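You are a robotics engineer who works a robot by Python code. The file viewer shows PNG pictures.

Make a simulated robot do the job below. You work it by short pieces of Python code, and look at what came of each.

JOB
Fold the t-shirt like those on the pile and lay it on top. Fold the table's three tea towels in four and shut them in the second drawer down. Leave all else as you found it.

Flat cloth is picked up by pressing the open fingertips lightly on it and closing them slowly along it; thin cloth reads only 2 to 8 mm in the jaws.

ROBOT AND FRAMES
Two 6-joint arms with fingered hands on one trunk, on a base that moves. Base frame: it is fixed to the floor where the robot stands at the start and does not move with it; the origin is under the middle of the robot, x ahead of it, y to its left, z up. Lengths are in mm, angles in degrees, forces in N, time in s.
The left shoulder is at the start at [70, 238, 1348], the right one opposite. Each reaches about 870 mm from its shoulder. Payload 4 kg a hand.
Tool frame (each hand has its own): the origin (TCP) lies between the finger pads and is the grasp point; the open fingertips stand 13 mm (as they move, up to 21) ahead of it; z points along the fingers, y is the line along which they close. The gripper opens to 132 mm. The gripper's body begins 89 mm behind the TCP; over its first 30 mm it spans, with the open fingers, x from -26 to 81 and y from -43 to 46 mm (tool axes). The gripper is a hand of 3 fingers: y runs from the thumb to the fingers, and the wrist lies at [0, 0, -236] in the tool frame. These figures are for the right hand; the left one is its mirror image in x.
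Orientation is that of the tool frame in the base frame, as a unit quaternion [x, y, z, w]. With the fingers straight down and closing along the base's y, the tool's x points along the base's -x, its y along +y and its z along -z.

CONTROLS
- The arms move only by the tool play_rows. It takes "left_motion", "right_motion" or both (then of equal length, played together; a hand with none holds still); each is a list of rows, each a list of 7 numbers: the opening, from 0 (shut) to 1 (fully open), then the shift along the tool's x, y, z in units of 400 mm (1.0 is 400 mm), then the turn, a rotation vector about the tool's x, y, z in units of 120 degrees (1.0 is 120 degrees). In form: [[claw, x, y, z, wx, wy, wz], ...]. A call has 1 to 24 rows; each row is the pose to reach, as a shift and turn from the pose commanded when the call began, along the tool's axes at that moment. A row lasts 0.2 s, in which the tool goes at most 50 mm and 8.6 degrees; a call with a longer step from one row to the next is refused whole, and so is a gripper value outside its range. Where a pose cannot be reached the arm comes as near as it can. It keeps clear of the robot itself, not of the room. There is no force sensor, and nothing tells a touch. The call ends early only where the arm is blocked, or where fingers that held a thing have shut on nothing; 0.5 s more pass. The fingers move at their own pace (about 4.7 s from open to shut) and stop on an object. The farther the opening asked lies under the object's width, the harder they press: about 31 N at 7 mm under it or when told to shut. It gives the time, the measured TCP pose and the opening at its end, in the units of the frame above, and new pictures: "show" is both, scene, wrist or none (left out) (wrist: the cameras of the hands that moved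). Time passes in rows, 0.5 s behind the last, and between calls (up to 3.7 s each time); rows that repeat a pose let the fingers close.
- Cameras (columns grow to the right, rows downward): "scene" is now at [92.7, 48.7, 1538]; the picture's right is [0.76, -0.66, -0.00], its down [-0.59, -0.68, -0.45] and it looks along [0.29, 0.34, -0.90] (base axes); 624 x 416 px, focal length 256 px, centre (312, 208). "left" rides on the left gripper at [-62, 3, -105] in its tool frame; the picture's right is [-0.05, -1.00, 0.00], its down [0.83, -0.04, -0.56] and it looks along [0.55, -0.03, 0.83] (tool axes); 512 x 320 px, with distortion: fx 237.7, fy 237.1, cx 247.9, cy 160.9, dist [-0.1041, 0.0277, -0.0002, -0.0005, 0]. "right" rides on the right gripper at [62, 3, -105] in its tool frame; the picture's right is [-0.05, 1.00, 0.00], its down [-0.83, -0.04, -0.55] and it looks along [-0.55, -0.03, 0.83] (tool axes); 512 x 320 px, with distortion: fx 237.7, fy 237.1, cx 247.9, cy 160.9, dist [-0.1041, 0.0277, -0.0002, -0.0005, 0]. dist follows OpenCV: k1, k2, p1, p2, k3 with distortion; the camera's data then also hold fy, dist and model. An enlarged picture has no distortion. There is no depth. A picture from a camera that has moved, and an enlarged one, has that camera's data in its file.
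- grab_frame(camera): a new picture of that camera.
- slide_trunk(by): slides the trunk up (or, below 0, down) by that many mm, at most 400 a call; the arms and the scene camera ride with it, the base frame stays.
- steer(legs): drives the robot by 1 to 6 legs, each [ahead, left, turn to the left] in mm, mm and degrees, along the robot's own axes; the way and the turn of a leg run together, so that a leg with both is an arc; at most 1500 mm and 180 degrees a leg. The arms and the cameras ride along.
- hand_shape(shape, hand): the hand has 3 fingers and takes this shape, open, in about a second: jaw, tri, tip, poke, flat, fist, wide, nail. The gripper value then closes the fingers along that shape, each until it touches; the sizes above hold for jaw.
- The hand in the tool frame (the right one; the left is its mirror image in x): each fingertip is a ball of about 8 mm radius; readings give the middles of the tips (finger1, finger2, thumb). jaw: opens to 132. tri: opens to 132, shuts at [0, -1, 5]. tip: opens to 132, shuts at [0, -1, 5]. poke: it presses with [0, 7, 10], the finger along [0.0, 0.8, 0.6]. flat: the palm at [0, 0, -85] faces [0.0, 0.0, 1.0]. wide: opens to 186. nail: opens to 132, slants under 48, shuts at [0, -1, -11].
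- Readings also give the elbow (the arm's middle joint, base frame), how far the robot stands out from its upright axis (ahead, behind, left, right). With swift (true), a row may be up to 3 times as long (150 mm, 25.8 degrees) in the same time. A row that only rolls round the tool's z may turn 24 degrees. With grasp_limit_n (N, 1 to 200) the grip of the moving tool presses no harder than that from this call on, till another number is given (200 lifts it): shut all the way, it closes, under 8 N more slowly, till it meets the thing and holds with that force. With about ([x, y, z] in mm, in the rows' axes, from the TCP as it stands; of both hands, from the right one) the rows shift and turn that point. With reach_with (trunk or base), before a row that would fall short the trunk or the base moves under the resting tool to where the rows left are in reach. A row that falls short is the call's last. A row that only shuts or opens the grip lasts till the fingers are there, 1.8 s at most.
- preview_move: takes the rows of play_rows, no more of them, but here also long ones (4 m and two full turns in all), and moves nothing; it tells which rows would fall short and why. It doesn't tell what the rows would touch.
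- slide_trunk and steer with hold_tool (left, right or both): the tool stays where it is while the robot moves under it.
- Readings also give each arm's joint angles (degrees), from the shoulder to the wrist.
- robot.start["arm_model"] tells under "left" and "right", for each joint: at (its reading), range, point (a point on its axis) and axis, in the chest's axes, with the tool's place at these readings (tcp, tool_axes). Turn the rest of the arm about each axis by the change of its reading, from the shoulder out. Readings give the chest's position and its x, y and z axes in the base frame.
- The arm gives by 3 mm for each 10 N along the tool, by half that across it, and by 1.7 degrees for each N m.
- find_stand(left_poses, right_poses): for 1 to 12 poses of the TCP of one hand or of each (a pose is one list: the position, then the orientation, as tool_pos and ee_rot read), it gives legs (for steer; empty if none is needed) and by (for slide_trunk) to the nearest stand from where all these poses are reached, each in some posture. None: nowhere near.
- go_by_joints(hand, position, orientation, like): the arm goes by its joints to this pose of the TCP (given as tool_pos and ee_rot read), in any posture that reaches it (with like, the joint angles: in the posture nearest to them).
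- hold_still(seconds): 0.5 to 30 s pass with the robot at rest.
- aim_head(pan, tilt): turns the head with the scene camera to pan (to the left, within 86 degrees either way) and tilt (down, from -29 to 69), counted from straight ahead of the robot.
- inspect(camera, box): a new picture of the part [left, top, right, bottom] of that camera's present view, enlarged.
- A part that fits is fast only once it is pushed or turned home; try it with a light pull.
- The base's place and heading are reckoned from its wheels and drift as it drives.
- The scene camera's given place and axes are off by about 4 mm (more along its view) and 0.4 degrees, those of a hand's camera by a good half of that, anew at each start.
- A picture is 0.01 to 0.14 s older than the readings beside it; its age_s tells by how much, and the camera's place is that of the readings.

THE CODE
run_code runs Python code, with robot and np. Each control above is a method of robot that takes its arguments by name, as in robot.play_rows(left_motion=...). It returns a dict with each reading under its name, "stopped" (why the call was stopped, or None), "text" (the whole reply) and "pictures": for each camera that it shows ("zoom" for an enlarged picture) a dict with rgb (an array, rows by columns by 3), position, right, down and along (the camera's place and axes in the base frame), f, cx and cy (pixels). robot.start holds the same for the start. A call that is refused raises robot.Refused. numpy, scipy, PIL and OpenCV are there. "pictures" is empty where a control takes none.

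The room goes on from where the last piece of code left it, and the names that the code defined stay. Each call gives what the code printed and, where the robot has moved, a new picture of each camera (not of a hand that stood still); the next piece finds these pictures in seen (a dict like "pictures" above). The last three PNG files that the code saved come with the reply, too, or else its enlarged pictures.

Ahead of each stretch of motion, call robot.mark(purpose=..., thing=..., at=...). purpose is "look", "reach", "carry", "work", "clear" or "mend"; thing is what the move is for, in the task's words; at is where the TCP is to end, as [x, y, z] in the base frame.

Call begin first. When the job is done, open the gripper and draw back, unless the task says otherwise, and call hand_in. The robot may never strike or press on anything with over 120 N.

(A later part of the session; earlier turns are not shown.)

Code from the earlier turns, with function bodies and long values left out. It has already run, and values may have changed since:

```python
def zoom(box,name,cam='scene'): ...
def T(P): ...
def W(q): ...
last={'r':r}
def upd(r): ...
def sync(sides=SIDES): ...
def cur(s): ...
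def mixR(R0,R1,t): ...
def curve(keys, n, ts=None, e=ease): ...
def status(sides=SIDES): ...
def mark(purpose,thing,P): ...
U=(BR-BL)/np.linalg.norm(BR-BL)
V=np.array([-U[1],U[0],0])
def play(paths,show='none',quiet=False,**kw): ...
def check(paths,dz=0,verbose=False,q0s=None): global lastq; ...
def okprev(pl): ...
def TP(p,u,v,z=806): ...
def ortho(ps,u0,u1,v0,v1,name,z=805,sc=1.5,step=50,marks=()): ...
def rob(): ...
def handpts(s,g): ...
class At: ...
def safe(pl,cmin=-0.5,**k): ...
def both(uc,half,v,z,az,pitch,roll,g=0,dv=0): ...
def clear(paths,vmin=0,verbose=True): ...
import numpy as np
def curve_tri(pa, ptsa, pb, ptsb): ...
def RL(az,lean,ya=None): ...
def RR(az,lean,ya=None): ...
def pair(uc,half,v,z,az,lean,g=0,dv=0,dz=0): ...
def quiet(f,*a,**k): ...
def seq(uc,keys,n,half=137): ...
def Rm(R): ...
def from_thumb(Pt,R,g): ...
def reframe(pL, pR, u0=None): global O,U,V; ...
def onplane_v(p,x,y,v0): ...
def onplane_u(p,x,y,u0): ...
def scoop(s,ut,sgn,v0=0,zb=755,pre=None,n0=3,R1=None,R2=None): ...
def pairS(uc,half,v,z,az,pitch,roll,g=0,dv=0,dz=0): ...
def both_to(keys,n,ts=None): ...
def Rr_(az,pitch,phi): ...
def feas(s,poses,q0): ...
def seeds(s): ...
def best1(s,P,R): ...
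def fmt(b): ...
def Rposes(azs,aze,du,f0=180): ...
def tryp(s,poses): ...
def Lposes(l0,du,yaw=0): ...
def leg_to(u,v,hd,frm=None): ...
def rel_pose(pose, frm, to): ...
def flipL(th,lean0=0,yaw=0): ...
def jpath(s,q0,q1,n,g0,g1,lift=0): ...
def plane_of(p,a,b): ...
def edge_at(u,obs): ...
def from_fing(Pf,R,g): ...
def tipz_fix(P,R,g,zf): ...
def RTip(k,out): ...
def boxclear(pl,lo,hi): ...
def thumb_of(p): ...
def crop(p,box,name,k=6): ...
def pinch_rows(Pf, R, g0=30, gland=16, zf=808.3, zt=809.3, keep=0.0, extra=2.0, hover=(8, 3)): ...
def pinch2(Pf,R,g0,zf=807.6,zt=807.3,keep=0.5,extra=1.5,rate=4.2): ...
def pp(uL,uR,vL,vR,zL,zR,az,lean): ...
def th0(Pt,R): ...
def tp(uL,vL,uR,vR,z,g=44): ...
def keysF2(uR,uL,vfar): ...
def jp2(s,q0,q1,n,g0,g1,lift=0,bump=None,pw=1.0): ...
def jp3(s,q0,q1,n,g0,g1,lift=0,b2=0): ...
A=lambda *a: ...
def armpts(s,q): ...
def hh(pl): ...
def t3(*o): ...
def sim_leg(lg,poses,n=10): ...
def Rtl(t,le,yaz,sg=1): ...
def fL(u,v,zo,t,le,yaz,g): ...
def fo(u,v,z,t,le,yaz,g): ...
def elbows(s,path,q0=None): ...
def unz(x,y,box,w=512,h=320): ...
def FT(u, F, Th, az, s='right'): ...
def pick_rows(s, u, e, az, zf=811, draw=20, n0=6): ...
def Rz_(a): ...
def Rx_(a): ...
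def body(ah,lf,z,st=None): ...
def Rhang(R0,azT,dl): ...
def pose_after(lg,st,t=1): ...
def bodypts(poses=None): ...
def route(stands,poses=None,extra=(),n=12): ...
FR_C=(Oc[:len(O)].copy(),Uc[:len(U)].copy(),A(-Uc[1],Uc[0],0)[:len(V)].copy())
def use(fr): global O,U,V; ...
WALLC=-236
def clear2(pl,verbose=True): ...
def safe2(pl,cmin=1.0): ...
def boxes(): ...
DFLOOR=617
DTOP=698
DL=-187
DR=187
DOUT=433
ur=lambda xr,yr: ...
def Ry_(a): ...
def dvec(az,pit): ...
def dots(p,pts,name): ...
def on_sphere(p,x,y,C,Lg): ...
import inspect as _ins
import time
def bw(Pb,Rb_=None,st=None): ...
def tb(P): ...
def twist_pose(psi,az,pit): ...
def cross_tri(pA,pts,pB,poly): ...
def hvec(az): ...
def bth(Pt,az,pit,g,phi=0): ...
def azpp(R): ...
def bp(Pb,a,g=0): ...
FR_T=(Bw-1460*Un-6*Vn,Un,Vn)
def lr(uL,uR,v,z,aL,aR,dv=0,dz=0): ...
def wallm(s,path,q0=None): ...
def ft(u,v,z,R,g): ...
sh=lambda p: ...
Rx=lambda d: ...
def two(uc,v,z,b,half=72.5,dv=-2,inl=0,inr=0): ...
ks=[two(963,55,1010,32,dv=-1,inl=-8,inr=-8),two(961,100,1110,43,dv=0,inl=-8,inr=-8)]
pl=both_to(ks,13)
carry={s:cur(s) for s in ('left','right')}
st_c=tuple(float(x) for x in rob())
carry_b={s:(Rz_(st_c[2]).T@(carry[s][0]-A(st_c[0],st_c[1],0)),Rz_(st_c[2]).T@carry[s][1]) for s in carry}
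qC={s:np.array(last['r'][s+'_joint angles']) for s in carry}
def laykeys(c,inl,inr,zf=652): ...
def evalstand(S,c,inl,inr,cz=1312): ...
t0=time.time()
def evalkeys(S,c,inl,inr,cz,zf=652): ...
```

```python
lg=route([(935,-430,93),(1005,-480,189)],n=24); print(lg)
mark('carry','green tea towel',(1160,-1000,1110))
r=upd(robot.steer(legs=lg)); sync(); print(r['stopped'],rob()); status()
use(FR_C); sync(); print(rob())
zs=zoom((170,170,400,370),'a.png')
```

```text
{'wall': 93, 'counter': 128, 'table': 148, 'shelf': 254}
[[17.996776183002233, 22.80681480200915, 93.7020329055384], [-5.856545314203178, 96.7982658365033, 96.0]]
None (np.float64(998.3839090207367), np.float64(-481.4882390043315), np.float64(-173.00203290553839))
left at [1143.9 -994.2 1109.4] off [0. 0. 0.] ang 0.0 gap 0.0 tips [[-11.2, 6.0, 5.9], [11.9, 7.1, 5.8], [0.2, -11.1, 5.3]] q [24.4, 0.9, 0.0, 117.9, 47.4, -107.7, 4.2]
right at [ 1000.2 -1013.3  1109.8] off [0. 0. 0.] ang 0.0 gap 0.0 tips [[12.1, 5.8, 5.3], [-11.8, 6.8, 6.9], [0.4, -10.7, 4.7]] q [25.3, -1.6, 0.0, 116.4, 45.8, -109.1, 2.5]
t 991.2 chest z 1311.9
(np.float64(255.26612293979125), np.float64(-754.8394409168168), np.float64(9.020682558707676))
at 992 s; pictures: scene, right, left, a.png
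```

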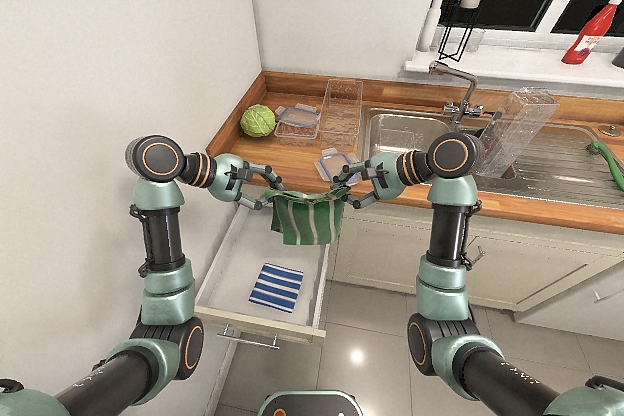

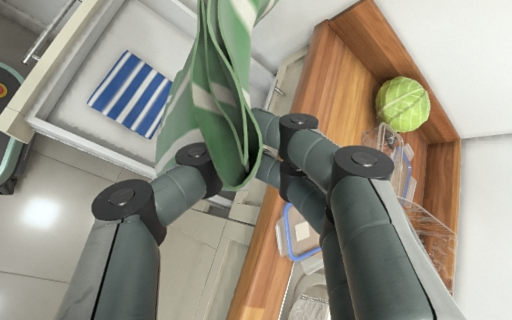

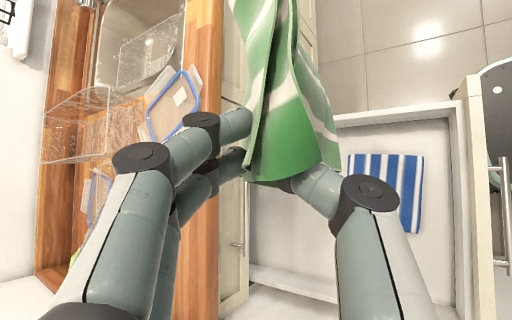

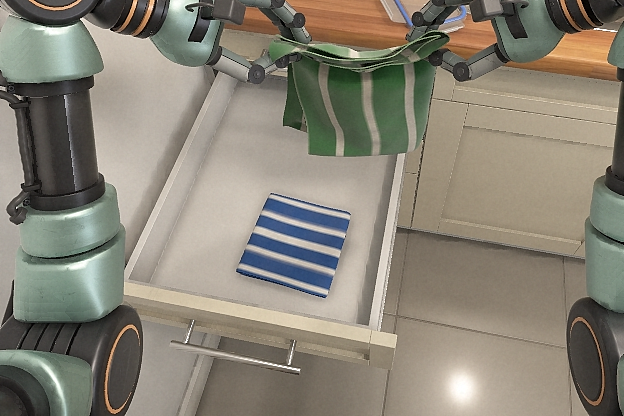

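```python
ps=seen['scene']; pl_=seen['left']; pr_=seen['right']
zb=zoom((190,295,340,365),'b.png')
print('handle',TP(zs,171,344,654.5),TP(zs,300,372,654.5))
print('front top',TP(zs,396,335,723),TP(zs,393,347,723),TP(zs,126,281,723),TP(zs,123,293,723))
print('side R top',TP(zs,371,325,698),TP(zs,398,156,698),'side L top',TP(zs,131,277,698),TP(zs,222,75,698))
print('blue',[TP(zs,x,y,628).round() for x,y in ((272,193),(350,212),(326,297),(236,270))])
print('counter edge',TP(ps,480,205,906),TP(ps,620,225,906),TP(ps,485,217,869),TP(ps,620,235,869))
```

```text
handle [ -93.4 -466.1  654.5] [ 105.9 -472.9  654.5]
front top [ 236.7 -419.7  723. ] [ 234.5 -435.5  723. ] [-167.  -407.3  723. ] [-163.6 -424.3  723. ]
side R top [ 199.5 -405.4  698. ] [ 204.5 -116.1  698. ] side L top [-174.5 -393.6  698. ] [-170.    18.6  698. ]
blue [array([ -19., -188.,  628.]), array([ 131., -203.,  628.]), array([ 118., -356.,  628.]), array([ -40., -336.,  628.])]
counter edge [672.3 -24.7 906. ] [1061.1  -43.   906. ] [701.6 -39.5 869. ] [1088.4  -49.5  869. ]
at 993 s; pictures: b.png
```

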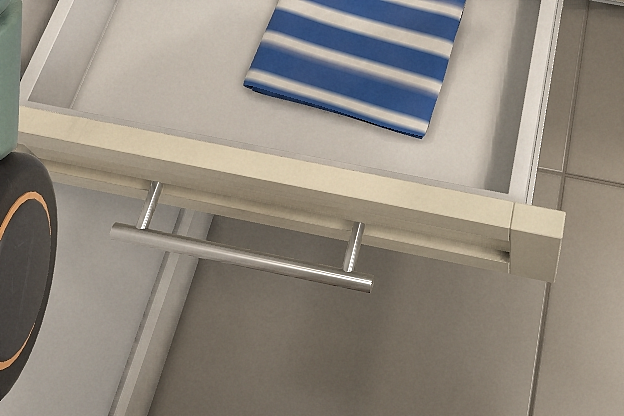

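```python
def reanchor(meas,true,ang):
    Wm=W([meas[0],meas[1],0]); a=np.radians(ang)
    Un=np.cos(a)*U+np.sin(a)*V; Vn=-np.sin(a)*U+np.cos(a)*V
    return (Wm-true[0]*Un-true[1]*Vn,Un,Vn)
hm=(TP(zb,111,229,654.5)+TP(zb,372,286,654.5))/2; print(hm)
FR_C=reanchor(hm,(2.5,-465),-1.5); use(FR_C); sync(); print(rob())
print('front',TP(zb,565,211,723),TP(zb,561,238,723),TP(zb,25,109,723),'inner front wall top',TP(zb,508,194,698),TP(zb,28,101,698))
print('sides',TP(zs,371,325,698),TP(zs,398,156,698),TP(zs,131,277,698),TP(zs,222,75,698),'blue',[TP(zs,x,y,628).round() for x,y in ((272,193),(350,212),(326,297),(236,270))])
print('counter',TP(ps,480,205,906),TP(ps,620,225,906),'wall/counter',TP(ps,262,71,1000),'left cam: side R',TP(pl_,340,126,698),TP(pl_,455,109,698),'side L',TP(pl_,260,283,698))
SF=(105,-755,8)
def rel(p,Sfrom,Sto):
    M0=Rz_(Sfrom[2]);M1=Rz_(Sto[2]); return (M1@M0.T@(p[0]-A(Sfrom[0],Sfrom[1],0))+A(Sto[0],Sto[1],0),M1@M0.T@p[1],p[2])
S0=tuple(float(x) for x in rob())
K1=two(12,-140,1010,44,dv=0,inl=13,inr=-6)
pl=both_to([(rel(K1[0],SF,S0),rel(K1[1],SF,S0))],8)
print(safe2(pl))
with At((*SF,1312)):
    print(clear2({'left':[K1[0]],'right':[K1[1]]}))
```

```text
[   5.5 -469.   654.5]
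(np.float64(259.66837048603907), np.float64(-744.2383415631521), np.float64(10.520682558707676))
front [ 233.5 -408.5  723. ] [ 233.3 -426.1  723. ] [-168.7 -410.7  723. ] inner front wall top [ 191.3 -398.1  698. ] [-181.8 -398.3  698. ]
sides [ 194.8 -396.4  698. ] [ 192.2 -107.1  698. ] [-179.4 -394.3  698. ] [-185.7   17.8  698. ] blue [array([ -29., -184.,  628.]), array([ 121., -196.,  628.]), array([ 112., -349.,  628.]), array([ -46., -333.,  628.])]
counter [657.4  -3.5 906. ] [1046.6  -11.6  906. ] wall/counter [-236.6  610.3 1000. ] left cam: side R [ 180.9 -196.2  698. ] [ 189.8 -396.   698. ] side L [-191.1   -0.6  698. ]
left n 8 err 0.0@5 body 3.9@7 step 22 2.4 min [  25.   -9.   92.   19. -107.  -12.] max [ 30.  -0. 116.  45. -96.   2.]
right n 8 err 0.0@4 body 6.5@7 step 20 1.6 min [  24.   -4.   97.   34. -108.   -6.] max [ 25.  -2. 115.  44. -90.   1.]
clear2 {'left': ((117.9, 'wall'), 'elbow-wall', 154), 'right': ((130.5, 'top'), 'elbow-wall', 599)}
True
clear2 {'left': ((21.2, 'wall'), 'elbow-wall', 53), 'right': ((137.2, 'top'), 'elbow-wall', 457)}
{'left': ((21.2, 'wall'), 'elbow-wall', 53), 'right': ((137.2, 'top'), 'elbow-wall', 457)}
at 993 s; pictures: scene
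```

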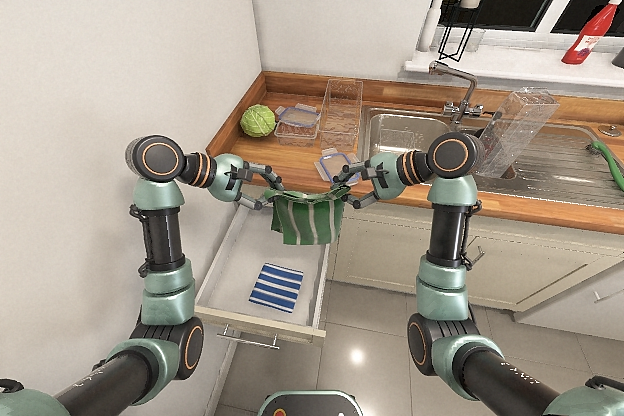

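```python
K1=two(24,-140,1010,44,dv=0,inl=12,inr=-5)
pl=both_to([(rel(K1[0],SF,S0),rel(K1[1],SF,S0))],8)
if safe2(pl):
    mark('carry','green tea towel',(84,-318,655))
    r=play(pl,quiet=True)
    if not r['bad']:
        lg=[float(x) for x in leg_to(*SF)]; print(lg)
        r=upd(robot.steer(legs=[lg])); sync(); print(r['stopped'],rob()); status()
        zs=zoom((220,170,420,370),'a.png')
```

```text
left n 8 err 0.0@4 body 2.4@7 step 22 2.3 min [  25.  -10.   92.   19. -107.  -12.] max [ 30.  -0. 116.  45. -95.   2.]
right n 8 err 0.0@3 body 8.0@7 step 20 1.7 min [  23.   -3.   98.   35. -108.   -5.] max [ 25.  -2. 115.  44. -90.   1.]
clear2 {'left': ((118.6, 'wall'), 'elbow-wall', 155), 'right': ((130.2, 'top'), 'elbow-wall', 608)}
[14.294026636737366, 154.49370357250217, -2.5206825587076764]
None (np.float64(98.2727348320476), np.float64(-753.506501673526), np.float64(7.920682558707682))
left at [ -50.2 -139.6 1009.7] off [0. 0. 0.] ang 0.0 gap 0.0 tips [[-11.2, 6.0, 5.9], [11.9, 7.1, 5.8], [0.2, -11.1, 5.3]] q [30.2, -10.4, 0.0, 92.1, 18.6, -95.7, -12.2]
right at [  94.  -139.5 1009.7] off [0. 0. 0.] ang 0.0 gap 0.0 tips [[12.1, 5.8, 5.3], [-11.8, 6.8, 6.9], [0.4, -10.7, 4.7]] q [23.4, -2.6, 0.0, 98.5, 34.8, -90.2, -5.0]
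t 997.3 chest z 1311.9
at 997 s; pictures: scene, right, left, a.png
```

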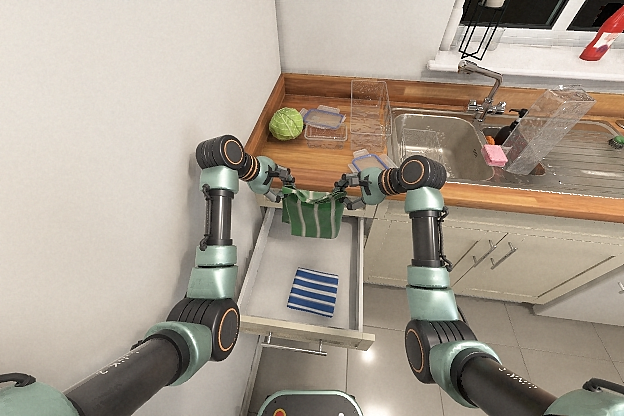

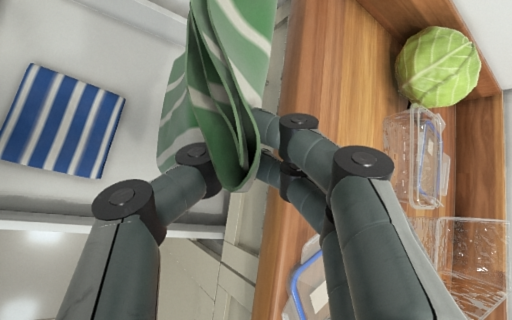

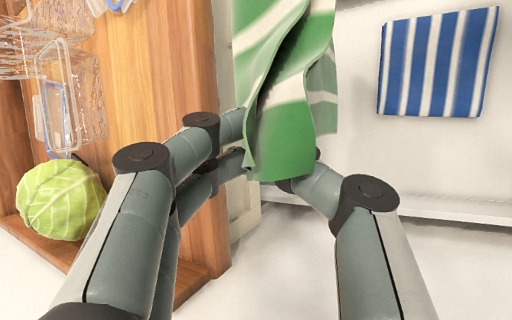

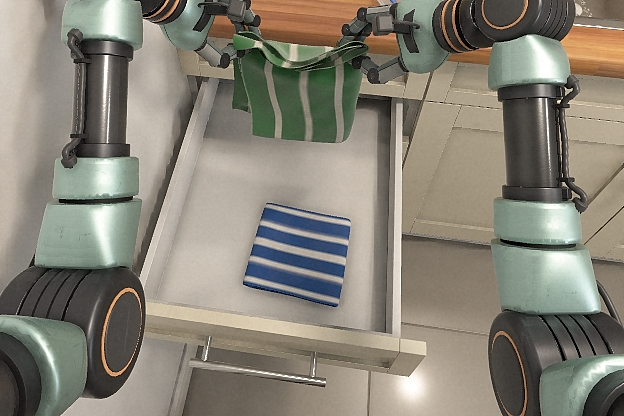

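```python
print('handle',TP(zs,189,363,654.5),TP(zs,326,382,654.5),'front',TP(zs,426,342,723),'sideR',TP(zs,393,333,698),TP(zs,395,110,698))
print('bottom',TP(zs,253,136,770),TP(zs,340,142,770),TP(zs,233,108,790))
pr_=seen['right']; print(t3((zs,340,142),(pr_,160,170)))
ks=[two(14,-92,880,48,dv=0,inl=15,inr=-5),two(12,-120,835,47,dv=0,inl=15,inr=-5),two(12,-205,752,44,dv=0,inl=15,inr=-5),two(12,-275,692,42,dv=0,inl=15,inr=-5)]
pl=both_to(ks,16); print(safe2(pl))
for b in (42,50,56):
    fin=two(12,-312,658,b,dv=0,inl=15,inr=-5)
    p2={'left':pl['left']+[fin[0]],'right':pl['right']+[fin[1]]}; print(b,check(p2)); clear2({s:p[-1:] for s,p in p2.items()})
```

```text
handle [ -98.2 -465.7  654.5] [ 102.9 -463.   654.5] front [ 233.  -408.6  723. ] sideR [ 191.  -396.1  698. ] [187.2   5.4 698. ]
bottom [ -58. -137.  770.] [  88.1 -129.1  770. ] [-98.8 -98.3 790. ]
(array([  95.4, -127.6,  765.8]), array([7.3, 7.3]))
left n 16 err 0.0@14 body 2.1@9 step 32 1.0 min [ -0. -10.  61.  18. -92. -36.] max [ 35.  -6.  87.  28. -50. -13.]
right n 16 err 0.0@0 body 3.9@15 step 32 0.9 min [ -2.  -5.  65.  35. -87. -44.] max [ 29.  -2.  93.  47. -48.  -7.]
clear2 {'left': ((26.9, 'wall'), 'elbow-wall', 44), 'right': ((33.0, 'sideR'), 'elbow-wall', 463)}
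True
left n 17 err 0.0@14 body 2.1@9 step 50 1.0 min [ -4. -10.  61.  18. -92. -41.] max [ 35.  -5.  87.  32. -45. -13.]
right n 17 err 0.0@0 body 3.5@16 step 50 0.9 min [ -5.  -6.  65.  35. -87. -52.] max [ 29.  -2.  93.  52. -43.  -7.]
42 False
clear2 {'left': ((7.6, 'front'), 'elbow-wall', 52), 'right': ((10.0, 'sideR'), 'elbow-wall', 465)}
left n 17 err 0.0@14 body 2.1@9 step 50 8.0 min [ -1. -10.  61.  18. -92. -36.] max [ 35.  -5.  87.  28. -50. -13.]
right n 17 err 0.0@0 body 3.9@15 step 50 8.0 min [ -2.  -5.  65.  35. -87. -44.] max [ 29.  -2.  93.  47. -48.  -7.]
50 False
clear2 {'left': ((19.1, 'front'), 'elbow-wall', 52), 'right': ((13.1, 'sideR'), 'elbow-wall', 466)}
left n 17 err 0.0@14 body 2.1@9 step 50 14.0 min [ -0. -10.  61.  18. -92. -36.] max [ 35.  -5.  87.  28. -50. -13.]
right n 17 err 0.0@0 body 3.9@15 step 50 14.0 min [ -2.  -5.  64.  35. -87. -44.] max [ 29.  -2.  93.  47. -48.  -7.]
56 False
clear2 {'left': ((26.6, 'floor'), 'elbow-wall', 51), 'right': ((15.5, 'sideR'), 'elbow-wall', 466)}
at 997 s; pictures: scene
```

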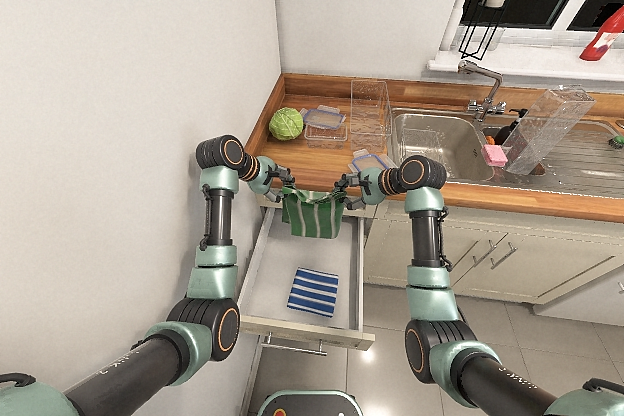

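```python
ks=[two(14,-86,888,46,dv=0,inl=15,inr=-5),two(13,-92,850,46,dv=0,inl=15,inr=-5),two(12,-130,803,45,dv=0,inl=15,inr=-5),two(12,-205,738,44,dv=0,inl=15,inr=-5),two(12,-272,692,43,dv=0,inl=15,inr=-5)]
pl=both_to(ks,19)
print(boxclear(pl,(-240,-20,869),(2000,600,906)),boxclear(pl,(-101,-38,785),(103,3,800)))
if safe2(pl,cmin=6):
    r=play(pl,show='wrist')
    zs=zoom((245,195,385,345),'a.png')
    ortho(zs,-200,200,-420,20,'o1.png',z=635,sc=1.8,step=50)
```

```text
{'left': 40.9, 'right': 32.7} {'left': 50.6, 'right': 48.5}
left n 19 err 0.0@1 body 2.3@11 step 28 0.7 min [  1. -10.  58.  18. -93. -35.] max [ 35.  -6.  88.  27. -51. -13.]
right n 19 err 0.0@14 body 4.0@18 step 28 0.4 min [ -1.  -5.  61.  35. -88. -43.] max [ 29.  -2.  95.  46. -49.  -6.]
clear2 {'left': ((26.8, 'wall'), 'elbow-wall', 42), 'right': ((32.7, 'top'), 'elbow-wall', 462)}
left at [ -60.  -272.   692.6] off [0.5 0.  0.6] ang 0.4 gap 0.0 tips [[-11.2, 6.0, 5.9], [11.9, 7.1, 5.8], [0.2, -11.1, 5.3]] q [0.8, -5.8, 0.0, 73.8, 26.9, -51.1, -34.6]
right at [  85.4 -273.   692.1] off [ 0.9 -1.   0.1] ang 0.4 gap 0.0 tips [[12.1, 5.8, 5.3], [-11.8, 6.8, 6.9], [0.4, -10.7, 4.7]] q [-0.9, -5.0, 0.0, 69.6, 46.9, -49.0, -43.0]
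t 1001.7 chest z 1312.0
at 1002 s; pictures: scene, right, left, a.png, o1.png
```

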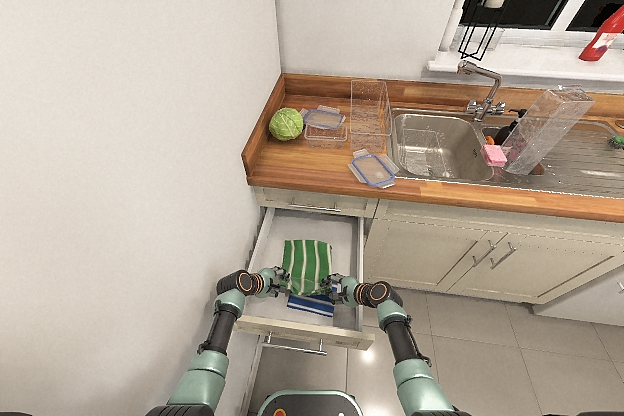

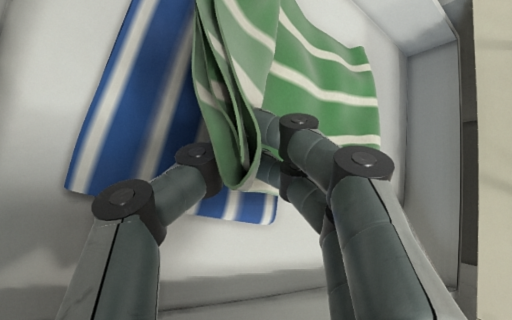

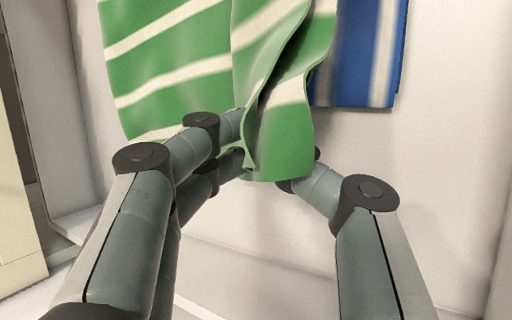

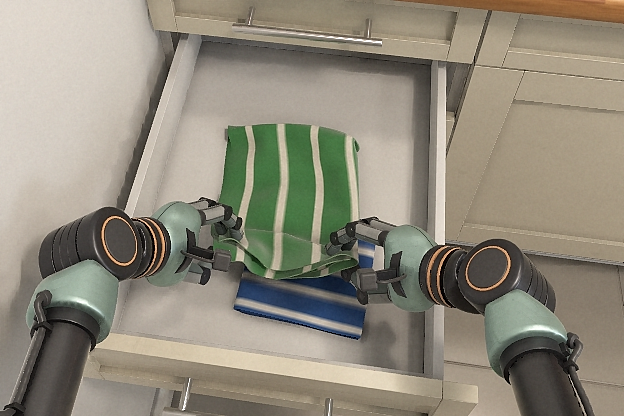

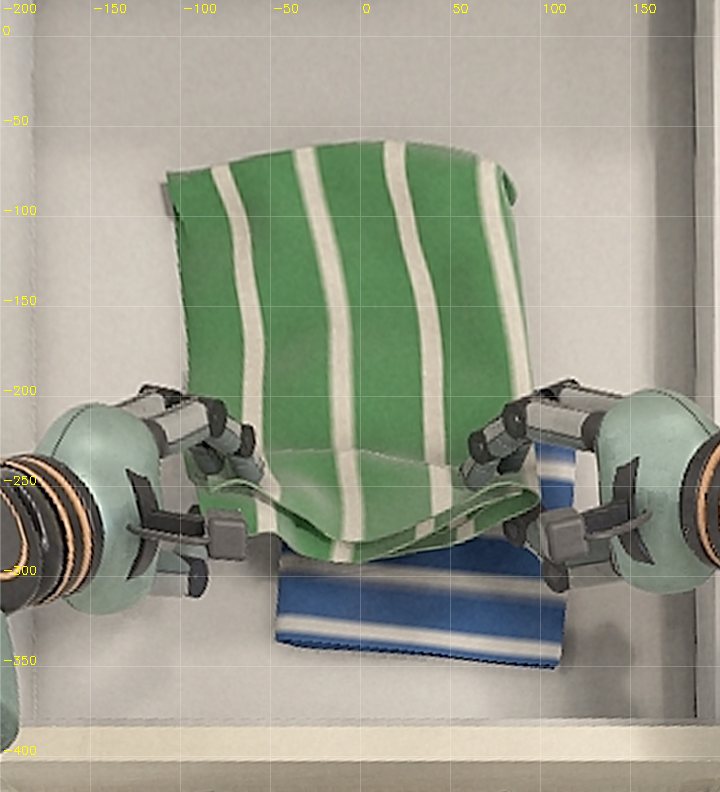

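```python
def release(fin,dL=(-30,-12,4),dR=(26,-12,10),up=95):
    out={}
    for s,p,d in (('left',fin[0],A(*dL)),('right',fin[1],A(*dR))):
        t=thumb_of(p); R=p[1]
        rows=[from_thumb(t+A(0,0,0),R,8),from_thumb(t+A(0,-2,-1),R,16),from_thumb(t+A(0,-4,-2),R,23),from_thumb(t+d*0.2+A(0,-3,-2),R,29),from_thumb(t+d*0.5+A(0,-2,-2),R,32),from_thumb(t+d*0.8+A(0,-1,-1),R,34),from_thumb(t+d+A(0,0,3),R,34)]
        out[s]=rows
    return out
for b,v,z in ((42,-306,656),(46,-310,654),(38,-302,660)):
    fin=two(5,v,z,b,dv=0,inl=17,inr=-4)
    pl=both_to([fin],5); rl=release(fin)
    p2={s:pl[s]+rl[s] for s in pl}
    print(b,check(p2)); clear2(pl); clear2(rl); print({k:boxclear(rl,*boxes()[k]) for k in ('front','sideR','wall','floor')})
```

```text
left n 12 err 0.0@7 body 3.9@0 step 12 0.6 min [ -4.  -5.  71.  28. -50. -39.] max [  0.  -1.  75.  33. -43. -35.]
right n 12 err 0.0@2 body 2.2@7 step 12 0.4 min [ -7.  -7.  65.  47. -48. -51.] max [ -1.  -5.  73.  50. -42. -44.]
42 True
clear2 {'left': ((12.5, 'front'), 'elbow-wall', 52), 'right': ((17.2, 'sideR'), 'elbow-wall', 459)}
clear2 {'left': ((0.4, 'wall'), 'elbow-wall', 33), 'right': ((12.7, 'sideR'), 'elbow-wall', 458)}
{'front': {'left': 16.0, 'right': 25.7}, 'sideR': {'left': 220.5, 'right': 12.7}, 'wall': {'left': 0.4, 'right': 287.9}, 'floor': {'left': 21.1, 'right': 21.3}}
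left n 12 err 0.0@6 body 3.9@0 step 13 0.9 min [ -2.  -5.  71.  26. -51. -35.] max [  1.  -1.  74.  30. -48. -34.]
right n 12 err 0.0@7 body 2.4@7 step 13 0.8 min [ -5.  -7.  64.  46. -49. -45.] max [ -1.  -4.  72.  47. -45. -41.]
46 True
clear2 {'left': ((13.7, 'front'), 'elbow-wall', 52), 'right': ((17.7, 'sideR'), 'elbow-wall', 459)}
clear2 {'left': ((0.4, 'wall'), 'elbow-wall', 33), 'right': ((13.0, 'sideR'), 'elbow-wall', 458)}
{'front': {'left': 17.4, 'right': 29.9}, 'sideR': {'left': 221.1, 'right': 13.0}, 'wall': {'left': 0.4, 'right': 287.9}, 'floor': {'left': 19.5, 'right': 19.7}}
left n 12 err 0.0@2 body 3.9@0 step 11 1.3 min [ -5.  -5.  71.  28. -49. -43.] max [  0.  -1.  76.  36. -40. -36.]
right n 12 err 0.0@2 body 2.0@7 step 11 1.3 min [ -8.  -7.  65.  47. -47. -56.] max [ -1.  -5.  74.  53. -39. -44.]
38 True
clear2 {'left': ((11.8, 'front'), 'elbow-wall', 52), 'right': ((17.4, 'sideR'), 'elbow-wall', 459)}
clear2 {'left': ((0.4, 'wall'), 'elbow-wall', 34), 'right': ((13.7, 'sideR'), 'elbow-wall', 458)}
{'front': {'left': 15.1, 'right': 22.8}, 'sideR': {'left': 220.4, 'right': 13.7}, 'wall': {'left': 0.4, 'right': 287.9}, 'floor': {'left': 24.8, 'right': 25.0}}
at 1002 s; pictures: none, as the robot has not moved
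```

```python
def release(fin,Rend,dL=(-30,-14,4),dR=(26,-14,10)):
    out={}
    for s,p,d,Re in (('left',fin[0],A(*dL),Rend[0][1]),('right',fin[1],A(*dR),Rend[1][1])):
        t=thumb_of(p); R=p[1]; m=lambda k: mixR(R,Re,k)
        out[s]=[from_thumb(t+A(0,0,0),R,8),from_thumb(t+A(0,-2,-1),R,16),from_thumb(t+A(0,-4,-2),R,23),from_thumb(t+d*0.2+A(0,-3,-2),m(.2),29),from_thumb(t+d*0.5+A(0,-2,-2),m(.5),32),from_thumb(t+d*0.8+A(0,-1,-1),m(.8),34),from_thumb(t+d+A(0,0,3),m(1),34)]
    return out
fin=two(7,-305,657,40,dv=0,inl=16,inr=-4)
pl=both_to([fin],5); rl=release(fin,two(7,-305,657,40,dv=0,inl=23,inr=-3))
p2={s:pl[s]+rl[s] for s in pl}
if safe2(p2,cmin=8):
    r=play(pl,quiet=True)
    if not r['bad']:
        mark('clear','green tea towel',rl['right'][-1][0])
        r=play(rl,show='wrist')
        zs=zoom((245,215,385,345),'a.png')
        ortho(zs,-200,200,-420,20,'o1.png',z=635,sc=1.8,step=50)
```

```text
left n 12 err 0.0@2 body 4.0@0 step 12 2.1 min [ -7.  -5.  70.  23. -50. -42.] max [  0.  -4.  78.  34. -42. -31.]
right n 12 err 0.0@2 body 2.4@7 step 12 0.8 min [ -8.  -7.  65.  47. -47. -54.] max [ -1.  -5.  74.  52. -41. -44.]
clear2 {'left': ((11.6, 'front'), 'elbow-wall', 51), 'right': ((12.3, 'sideR'), 'elbow-wall', 459)}
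left at [ -93.5 -305.7  674.4] off [ 0.7 -0.4  0.5] ang 0.2 gap 35.2 tips [[-12.2, 25.5, 5.6], [12.3, 24.8, 4.1], [0.0, -25.9, 3.5]] q [-7.0, -4.6, 0.0, 78.6, 23.2, -42.2, -31.2]
right at [ 103.5 -306.4  681.1] off [ 0.9 -0.5  0.6] ang 0.5 gap 34.4 tips [[12.1, 25.3, 5.2], [-12.6, 25.2, 5.5], [-0.4, -25.7, 3.7]] q [-8.3, -4.5, 0.0, 74.7, 49.2, -44.6, -47.8]
t 1005.2 chest z 1311.9
at 1005 s; pictures: scene, right, left, a.png, o1.png
```

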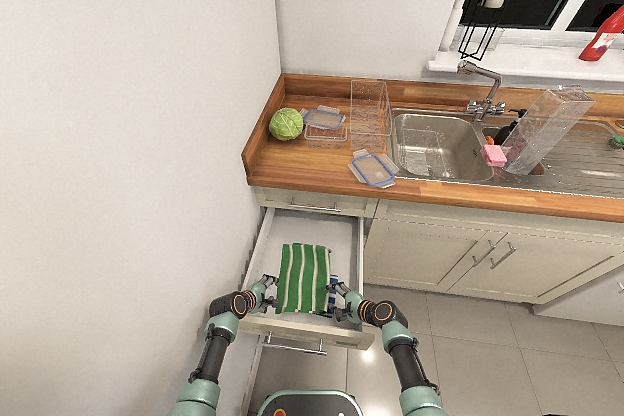

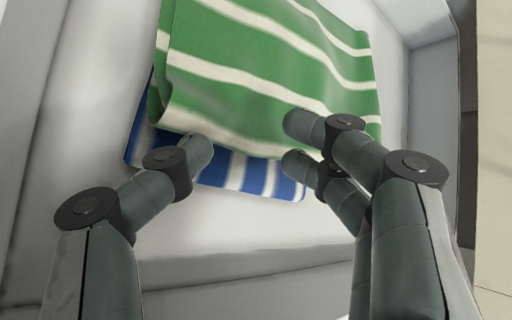

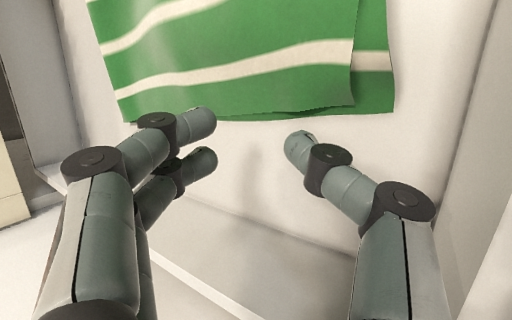

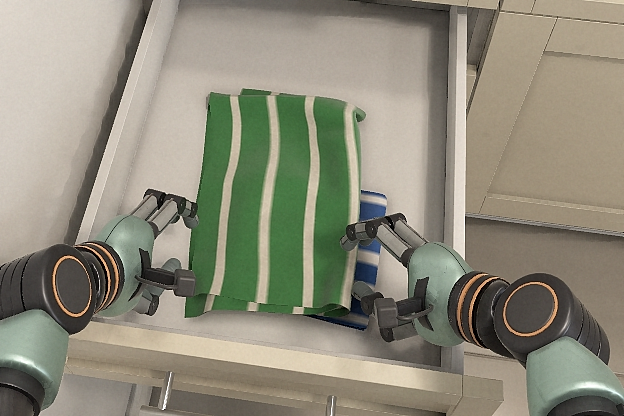

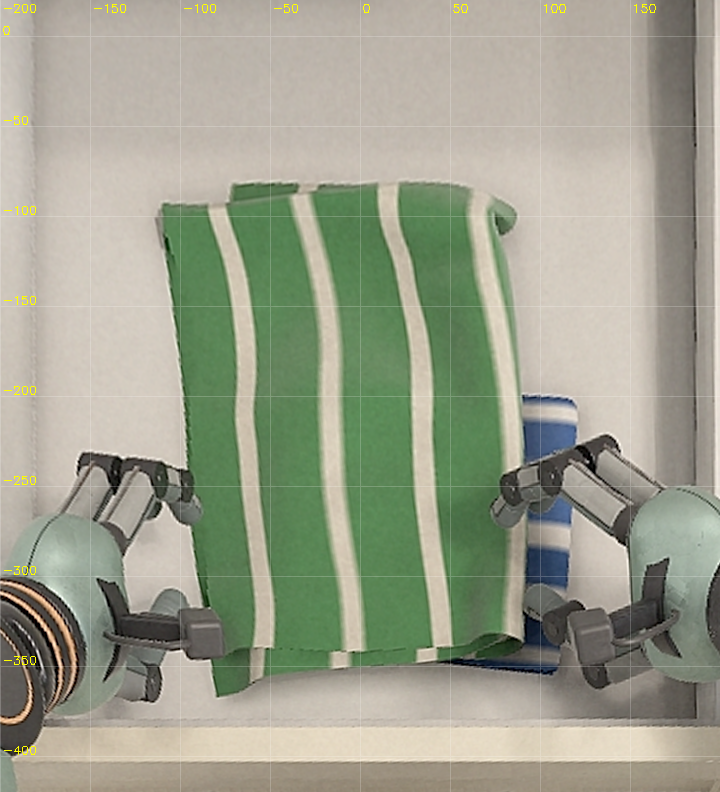

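```python
k1=two(8,-318,760,38,half=98,dv=0,inl=22,inr=-3); k2=two(14,-372,862,18,half=92,dv=0,inl=17,inr=-3)
k1=tuple((p[0],p[1],42) for p in k1); k2=tuple((p[0],p[1],60) for p in k2)
pl=both_to([k1,k2],9)
ok=safe2(pl,cmin=8); print(ok)
use(FR_T); sync(); print(rob()); 
plT={s:[(T(FR_C[0]+p[0][0]*FR_C[1]+p[0][1]*FR_C[2]+A(0,0,p[0][2])),np.stack([U,V,A(0,0,1)])@np.stack([FR_C[1],FR_C[2],A(0,0,1)],1)@p[1],p[2]) for p in pl[s]] for s in pl}
h0=rob()[2]; print(h0)
use(FR_C); sync()
```

```text
left n 9 err 0.0@8 body 3.5@3 step 27 5.0 min [-33.  -6.  82.  20. -55. -46.] max [ -8.  -3. 121.  41. -43. -27.]
right n 9 err 0.0@6 body -6.0@8 step 26 4.7 min [-37. -15.  79.  40. -53. -61.] max [-10.  -5. 120.  47. -46. -37.]
clear2 {'left': ((18.3, 'wall'), 'elbow-wall', 55), 'right': ((28.1, 'sideR'), 'elbow-wall', 438)}
False
(np.float64(1160.0440655081923), np.float64(-482.1544255032758), np.float64(-175.6020329055384))
-175.6020329055384
at 1005 s; pictures: none, as the robot has not moved
```

```python
k1=two(14,-318,760,38,half=104,dv=0,inl=22,inr=-4); k1=tuple((p[0],p[1],42) for p in k1)
k2=(bp((-105,385,868),(57,28,-12),62),bp((100,385,868),(131,28,12),62))
pl=both_to([k1,k2],9)
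if safe2(pl,cmin=8):
    r=play(pl,quiet=True)
    use(FR_T); sync(); print(rob())
    st=rob(); h=st[2]%360
    l1=[float(x) for x in leg_to(1010,-470,h)]
    legs=route([(1010,-470,st[2]),(900,-450,st[2]-92),(778,-432,st[2]-h-2)],n=16); print(legs)
```

```text
left n 9 err 0.0@0 body 3.3@8 step 29 5.3 min [-37.  -6.  83.  21. -54. -52.] max [ -8.  -5. 122.  48. -41. -28.]
right n 9 err 0.0@5 body 4.8@0 step 27 4.9 min [-34.  -4.  79.  43. -54. -54.] max [-10.  -0. 120.  53. -46. -38.]
clear2 {'left': ((21.7, 'front'), 'elbow-wall', 56), 'right': ((27.1, 'sideR'), 'elbow-wall', 477)}
(np.float64(1160.0440655081923), np.float64(-482.1544255032758), np.float64(-175.6020329055384))
{'wall': 10, 'counter': 252, 'table': 23, 'shelf': 292}
[[-23.624563344482198, -148.6702110724402, 0.0], [64.82202094356529, -106.62528964222689, -92.0], [111.43211177178924, 82.17913071317989, -94.39796709446159]]
at 1008 s; pictures: scene, right, left
```

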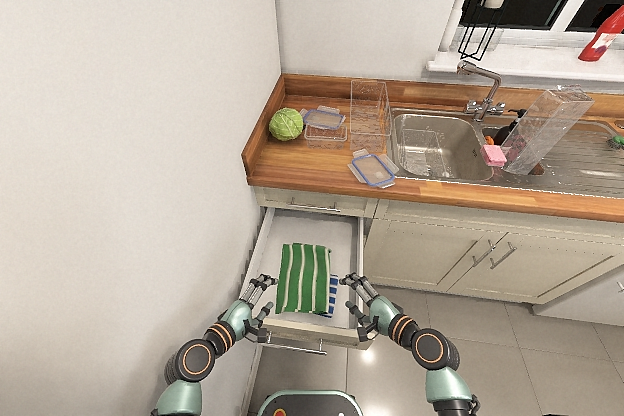

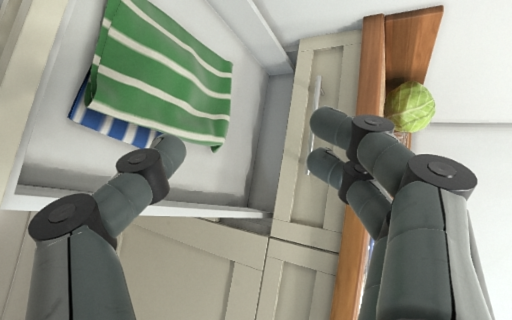

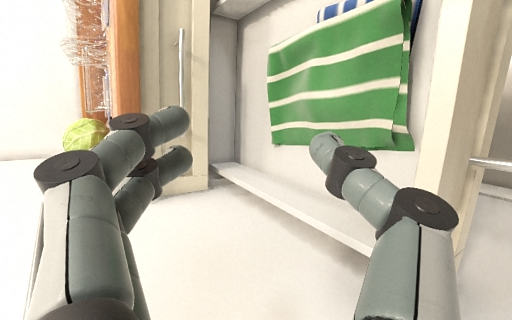

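```python
legs=route([(1020,-470,st[2]),(905,-450,st[2]-92),(778,-458,st[2]-h-2)],n=16); print(legs)
mark('reach','red tea towel, hem corners',(835,-8,815))
r=upd(robot.steer(legs=legs)); sync(); print(r['stopped'],rob()); status()
ps=seen['scene']; zs=zoom((255,205,375,310),'a.png')
```

```text
{'wall': 9, 'counter': 252, 'table': 49, 'shelf': 293}
[[-22.857726826937224, -138.69965633584908, 0.0], [68.52719218221996, -110.79822621893636, -92.0], [94.8457779662396, 106.84779096836452, -94.39796709446159]]
None (np.float64(778.7336887122041), np.float64(-447.262068923338), np.float64(-1.2020329055384025))
left at [685.6 -61.3 868.1] off [0. 0. 0.] ang 0.0 gap 61.2 tips [[-11.6, 38.4, 5.0], [12.2, 39.4, 5.2], [0.0, -40.0, 3.8]] q [-37.3, -6.2, 0.0, 121.8, 47.5, -41.1, -51.6]
right at [888.8 -65.  868.7] off [0. 0. 0.] ang 0.0 gap 61.6 tips [[11.8, 37.1, 4.6], [-11.5, 38.3, 5.3], [-0.3, -40.5, 4.1]] q [-34.0, -1.1, 0.0, 120.4, 52.6, -46.2, -53.7]
t 1017.0 chest z 1311.9
at 1017 s; pictures: scene, right, left, a.png
```

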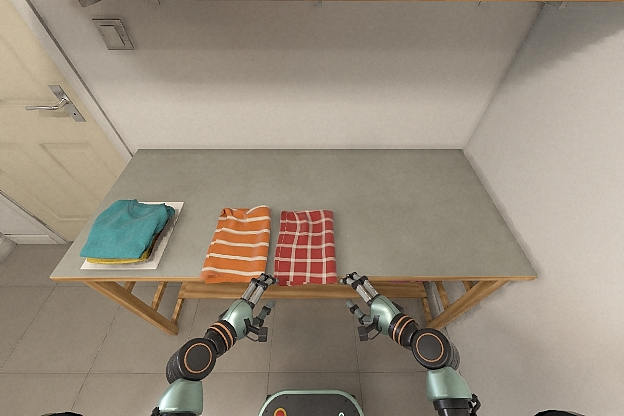

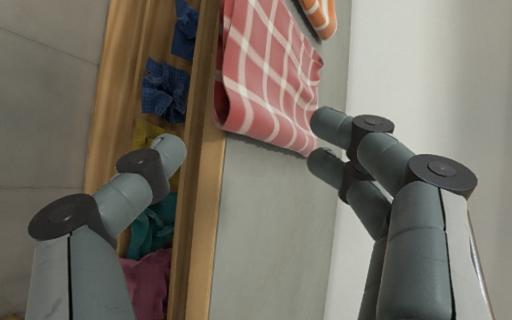

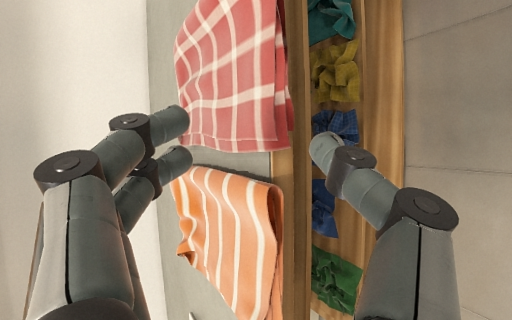

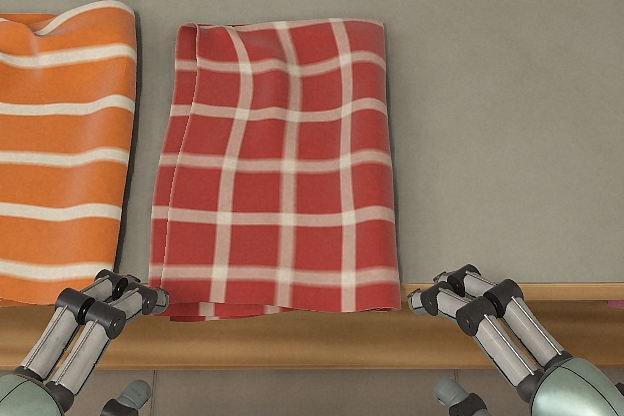

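```python
za=zoom((35,255,95,295),'a.png'); zb=zoom((495,255,555,295),'b.png')
zl=zoom((220,60,330,190),'c.png','left'); zr=zoom((190,50,290,160),'d.png','right')
```

```text
at 1017 s; pictures: b.png, c.png, d.png
```

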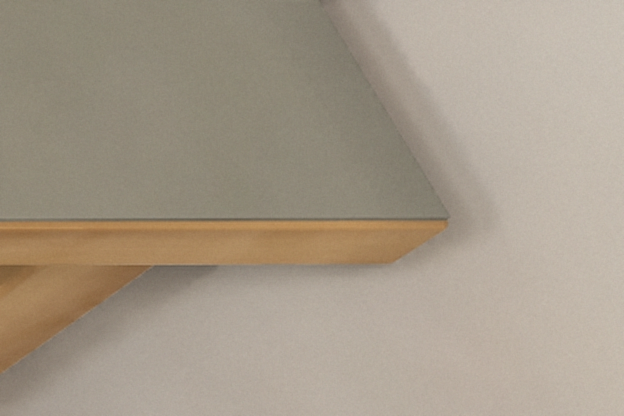

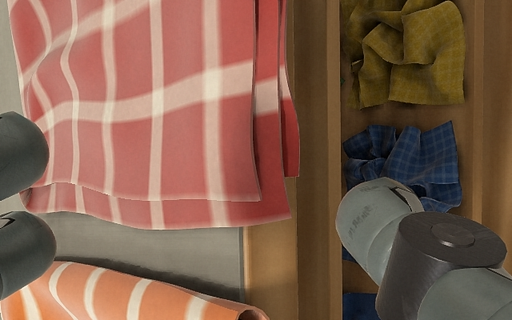

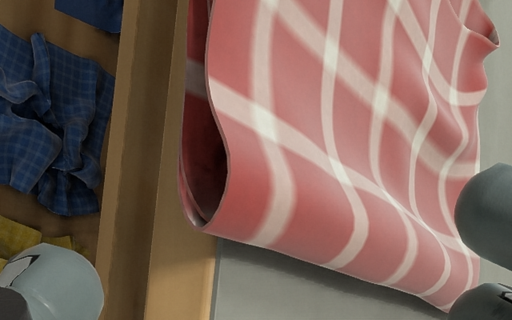

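View /tmp/a.png

```text
The path /tmp/a.png does not exist. Please provide a valid path.
```

```python
pa=TP(ps,50,278,802); pb=TP(zb,449,217,802); print(pa,pb,np.linalg.norm(pb-pa))
ang_=np.degrees(np.arctan2(*(pb-pa)[[1,0]]))
FR_T=reanchor(pb,(1460,6),ang_); use(FR_T); sync(); print(ang_,rob()); status()
print('edge L cam',TP(zl,243,227,802),TP(zl,243,300,802),'R cam',TP(zr,219,240,802),TP(zr,212,318,802),'scene',TP(zs,420,283,802))
print('L top',t3((zl,261,201),(zs,163,303)),[TP(zl,261,201,z).round() for z in (806,812)])
print('L 3rd',[TP(zl,290,218,z).round() for z in (795,802)],'L bottom',t3((zl,298,176),(zs,171,321)),[TP(zl,298,176,z).round() for z in (786,794)])
print('R crease tip',t3((zr,203,230),(zs,400,309)),'R lower',[TP(zr,180,170,z).round() for z in (792,800)],'R top',t3((zr,222,100),(zs,349,312)))
print('sides',TP(zs,150,283,806),TP(zs,163,283,814),TP(zs,399,283,812))
```

```text
[1971.8 -880.5  802. ] [1469.4    0.3  802. ] 1013.948483365451
119.70180502496859 (np.float64(1413.4922902443614), np.float64(827.6859962419197), np.float64(-120.903837930507))
left at [1794.9  717.4  868.1] off [0. 0. 0.] ang 0.0 gap 61.2 tips [[-11.6, 38.4, 5.0], [12.2, 39.4, 5.2], [0.0, -40.0, 3.8]] q [-37.3, -6.2, 0.0, 121.8, 47.5, -41.1, -51.6]
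right at [1691.   542.7  868.7] off [0. 0. 0.] ang 0.0 gap 61.6 tips [[11.8, 37.1, 4.6], [-11.5, 38.3, 5.3], [-0.3, -40.5, 4.1]] q [-34.0, -1.1, 0.0, 120.4, 52.6, -46.2, -53.7]
t 1017.0 chest z 1311.9
edge L cam [1857.6  687.5  802. ] [1873.1  711.1  802. ] R cam [1761.6  524.6  802. ] [1749.1  502.6  802. ] scene [1761.1  509.4  802. ]
L top (array([1849. ,  681.8,  796.7]), array([0.3, 0.3])) [array([1839.,  688.,  806.]), array([1832.,  691.,  812.])]
L 3rd [array([1840.,  694.,  795.]), array([1833.,  698.,  802.])] L bottom (array([1835.6,  681.2,  788.9]), array([1.6, 1.6])) [array([1837.,  679.,  786.]), array([1829.,  683.,  794.])]
R crease tip (array([1750.8,  533.5,  805.1]), array([1.5, 1.5])) R lower [array([1763.,  548.,  792.]), array([1753.,  550.,  800.])] R top (array([1767. ,  568.2,  809.9]), array([1.6, 1.6]))
sides [1864.3  684.4  806. ] [1855.4  676.9  814. ] [1765.8  526.3  812. ]
at 1017 s; pictures: none, as the robot has not moved
```

```python
ps=robot.grab_frame(camera='scene')['pictures']['scene']
pa=TP(ps,50,278,802); pb=TP(zb,449,217,802); print(pa,pb,np.linalg.norm(pb-pa))
ang_=np.degrees(np.arctan2(*(pb-pa)[[1,0]]))
FR_T=reanchor(pb,(1460,6),ang_); use(FR_T); sync(); print(ang_,rob()); status()
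print('edge L cam',TP(zl,243,227,802),TP(zl,243,300,802),'R cam',TP(zr,219,240,802),TP(zr,212,318,802),'scene',TP(zs,420,283,802))
print('L top',t3((zl,261,201),(zs,163,303)),[TP(zl,261,201,z).round() for z in (806,812)])
print('L 3rd',[TP(zl,290,218,z).round() for z in (795,802)],'L bottom',t3((zl,298,176),(zs,171,321)),[TP(zl,298,176,z).round() for z in (786,794)])
print('R crease tip',t3((zr,203,230),(zs,400,309)),'R lower',[TP(zr,180,170,z).round() for z in (792,800)],'R top',t3((zr,222,100),(zs,349,312)))
print('sides',TP(zs,150,283,806),TP(zs,163,283,814),TP(zs,399,283,812))
```

```text
[2206.  1257.8  802. ] [1460.    6.  802.] 1457.2239144594523
-120.79240784157864 (np.float64(777.9575835389666), np.float64(-454.5963369749966), np.float64(-0.1114300889283868))
left at [677.4 -70.5 868.1] off [0. 0. 0.] ang 0.0 gap 61.2 tips [[-11.6, 38.4, 5.0], [12.2, 39.4, 5.2], [0.0, -40.0, 3.8]] q [-37.3, -6.2, 0.0, 121.8, 47.5, -41.1, -51.6]
right at [880.8 -70.3 868.7] off [0. 0. 0.] ang 0.0 gap 61.6 tips [[11.8, 37.1, 4.6], [-11.5, 38.3, 5.3], [-0.3, -40.5, 4.1]] q [-34.0, -1.1, 0.0, 120.4, 52.6, -46.2, -53.7]
t 1017.0 chest z 1311.9
edge L cam [671.   -1.3 802. ] [642.8  -0.1 802. ] R cam [860.1  -0.4 802. ] [885.4   0.2 802. ] scene [873.4   6.9 802. ]
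L top (array([680.3,  -5.7, 796.7]), array([0.3, 0.3])) [array([681., -17., 806.]), array([681., -25., 812.])]
L 3rd [array([674., -20., 795.]), array([675., -28., 802.])] L bottom (array([687.7, -17. , 788.9]), array([1.6, 1.6])) [array([689., -15., 786.]), array([689., -23., 794.])]
R crease tip (array([858. , -14.2, 805.1]), array([1.5, 1.5])) R lower [array([840., -11., 792.]), array([843., -21., 800.])] R top (array([819.9, -18.1, 809.9]), array([1.6, 1.6]))
sides [670.3   6.  806. ] [681.2   2.2 814. ] [856.5   2.3 812. ]
at 1017 s; pictures: none, as the robot has not moved
```

```python
aLp=Rr_(53,20,0); aRp=Rr_(129,20,0)
def pickrows(s,u,R,vin=9,vface=2,zlow=772):
    sg=-1 if s=='left' else 1
    rows=curve([cur(s),ft(u+sg*20,vface-50,zlow,R,62),ft(u,vface-12,zlow+4,R,58)],8)
    rows+=[ft(u,vface+dv,z,R,g) for dv,z,g in ((-12,785,53),(-12,794,48),(-11,803,44),(-7,810,41),(-1,812.5,39),(vin-vface-2,812.5,37),(vin-vface,812.5,36))]
    return rows
pl={'left':pickrows('left',709,aLp),'right':pickrows('right',835,aRp)}
sh=lambda p,d=2:[(P-A(0,d,0),R,g) for P,R,g in p]
print(clear({s:sh(p) for s,p in pl.items()},verbose=False),hh(pl),check(pl),boxclear({'left':pl['left']},(448,-15,795),(645,270,832)))
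```

```text
left n 15 err 0.0@14 body 2.3@11 step 17 3.7 min [-36.  -7.  96.  52. -39. -91.] max [-20.  -3. 118.  76. -35. -57.]
right n 15 err 0.0@0 body -0.7@11 step 18 3.3 min [-33. -10.  95.  55. -44. -93.] max [-19.  -2. 117.  74. -38. -60.]
{'left': (2.9, 11, 2), 'right': (2.9, 11, 2)} 58.1 False {'left': 25.7}
at 1017 s; pictures: none, as the robot has not moved
```

```python
aRp=Rr_(133,20,0)
pl={'left':pickrows('left',709,aLp),'right':pickrows('right',836,aRp)}
if check(pl) and okprev(pl):
    r=play(pl,show='wrist')
    zs=zoom((255,235,355,305),'a.png')
    zl=zoom((140,40,400,220),'b.png','left'); zr=zoom((120,40,380,220),'c.png','right')
```

```text
left n 15 err 0.0@14 body 2.3@11 step 17 3.7 min [-36.  -7.  96.  52. -39. -91.] max [-20.  -3. 118.  76. -35. -57.]
right n 15 err 0.0@0 body 1.9@11 step 17 3.5 min [-33.  -7.  95.  56. -45. -92.] max [-18.  -2. 117.  74. -41. -60.]
left at [711.3  13.9 838.8] off [-1.   0.5 -0.4] ang 0.1 gap 35.2 tips [[-12.6, 25.8, 5.8], [12.1, 26.1, 5.5], [0.1, -28.3, 3.8]] q [-20.6, -6.6, 0.0, 100.7, 63.9, -38.0, -80.3]
right at [832.2  13.7 838.5] off [-0.1  0.7 -0.7] ang 0.0 gap 36.4 tips [[11.6, 25.7, 5.0], [-11.7, 26.1, 4.8], [0.2, -26.4, 3.8]] q [-17.7, -6.7, 0.0, 98.5, 64.4, -43.9, -82.6]
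t 1020.4 chest z 1311.9
at 1021 s; pictures: scene, right, left, a.png, b.png, c.png
```

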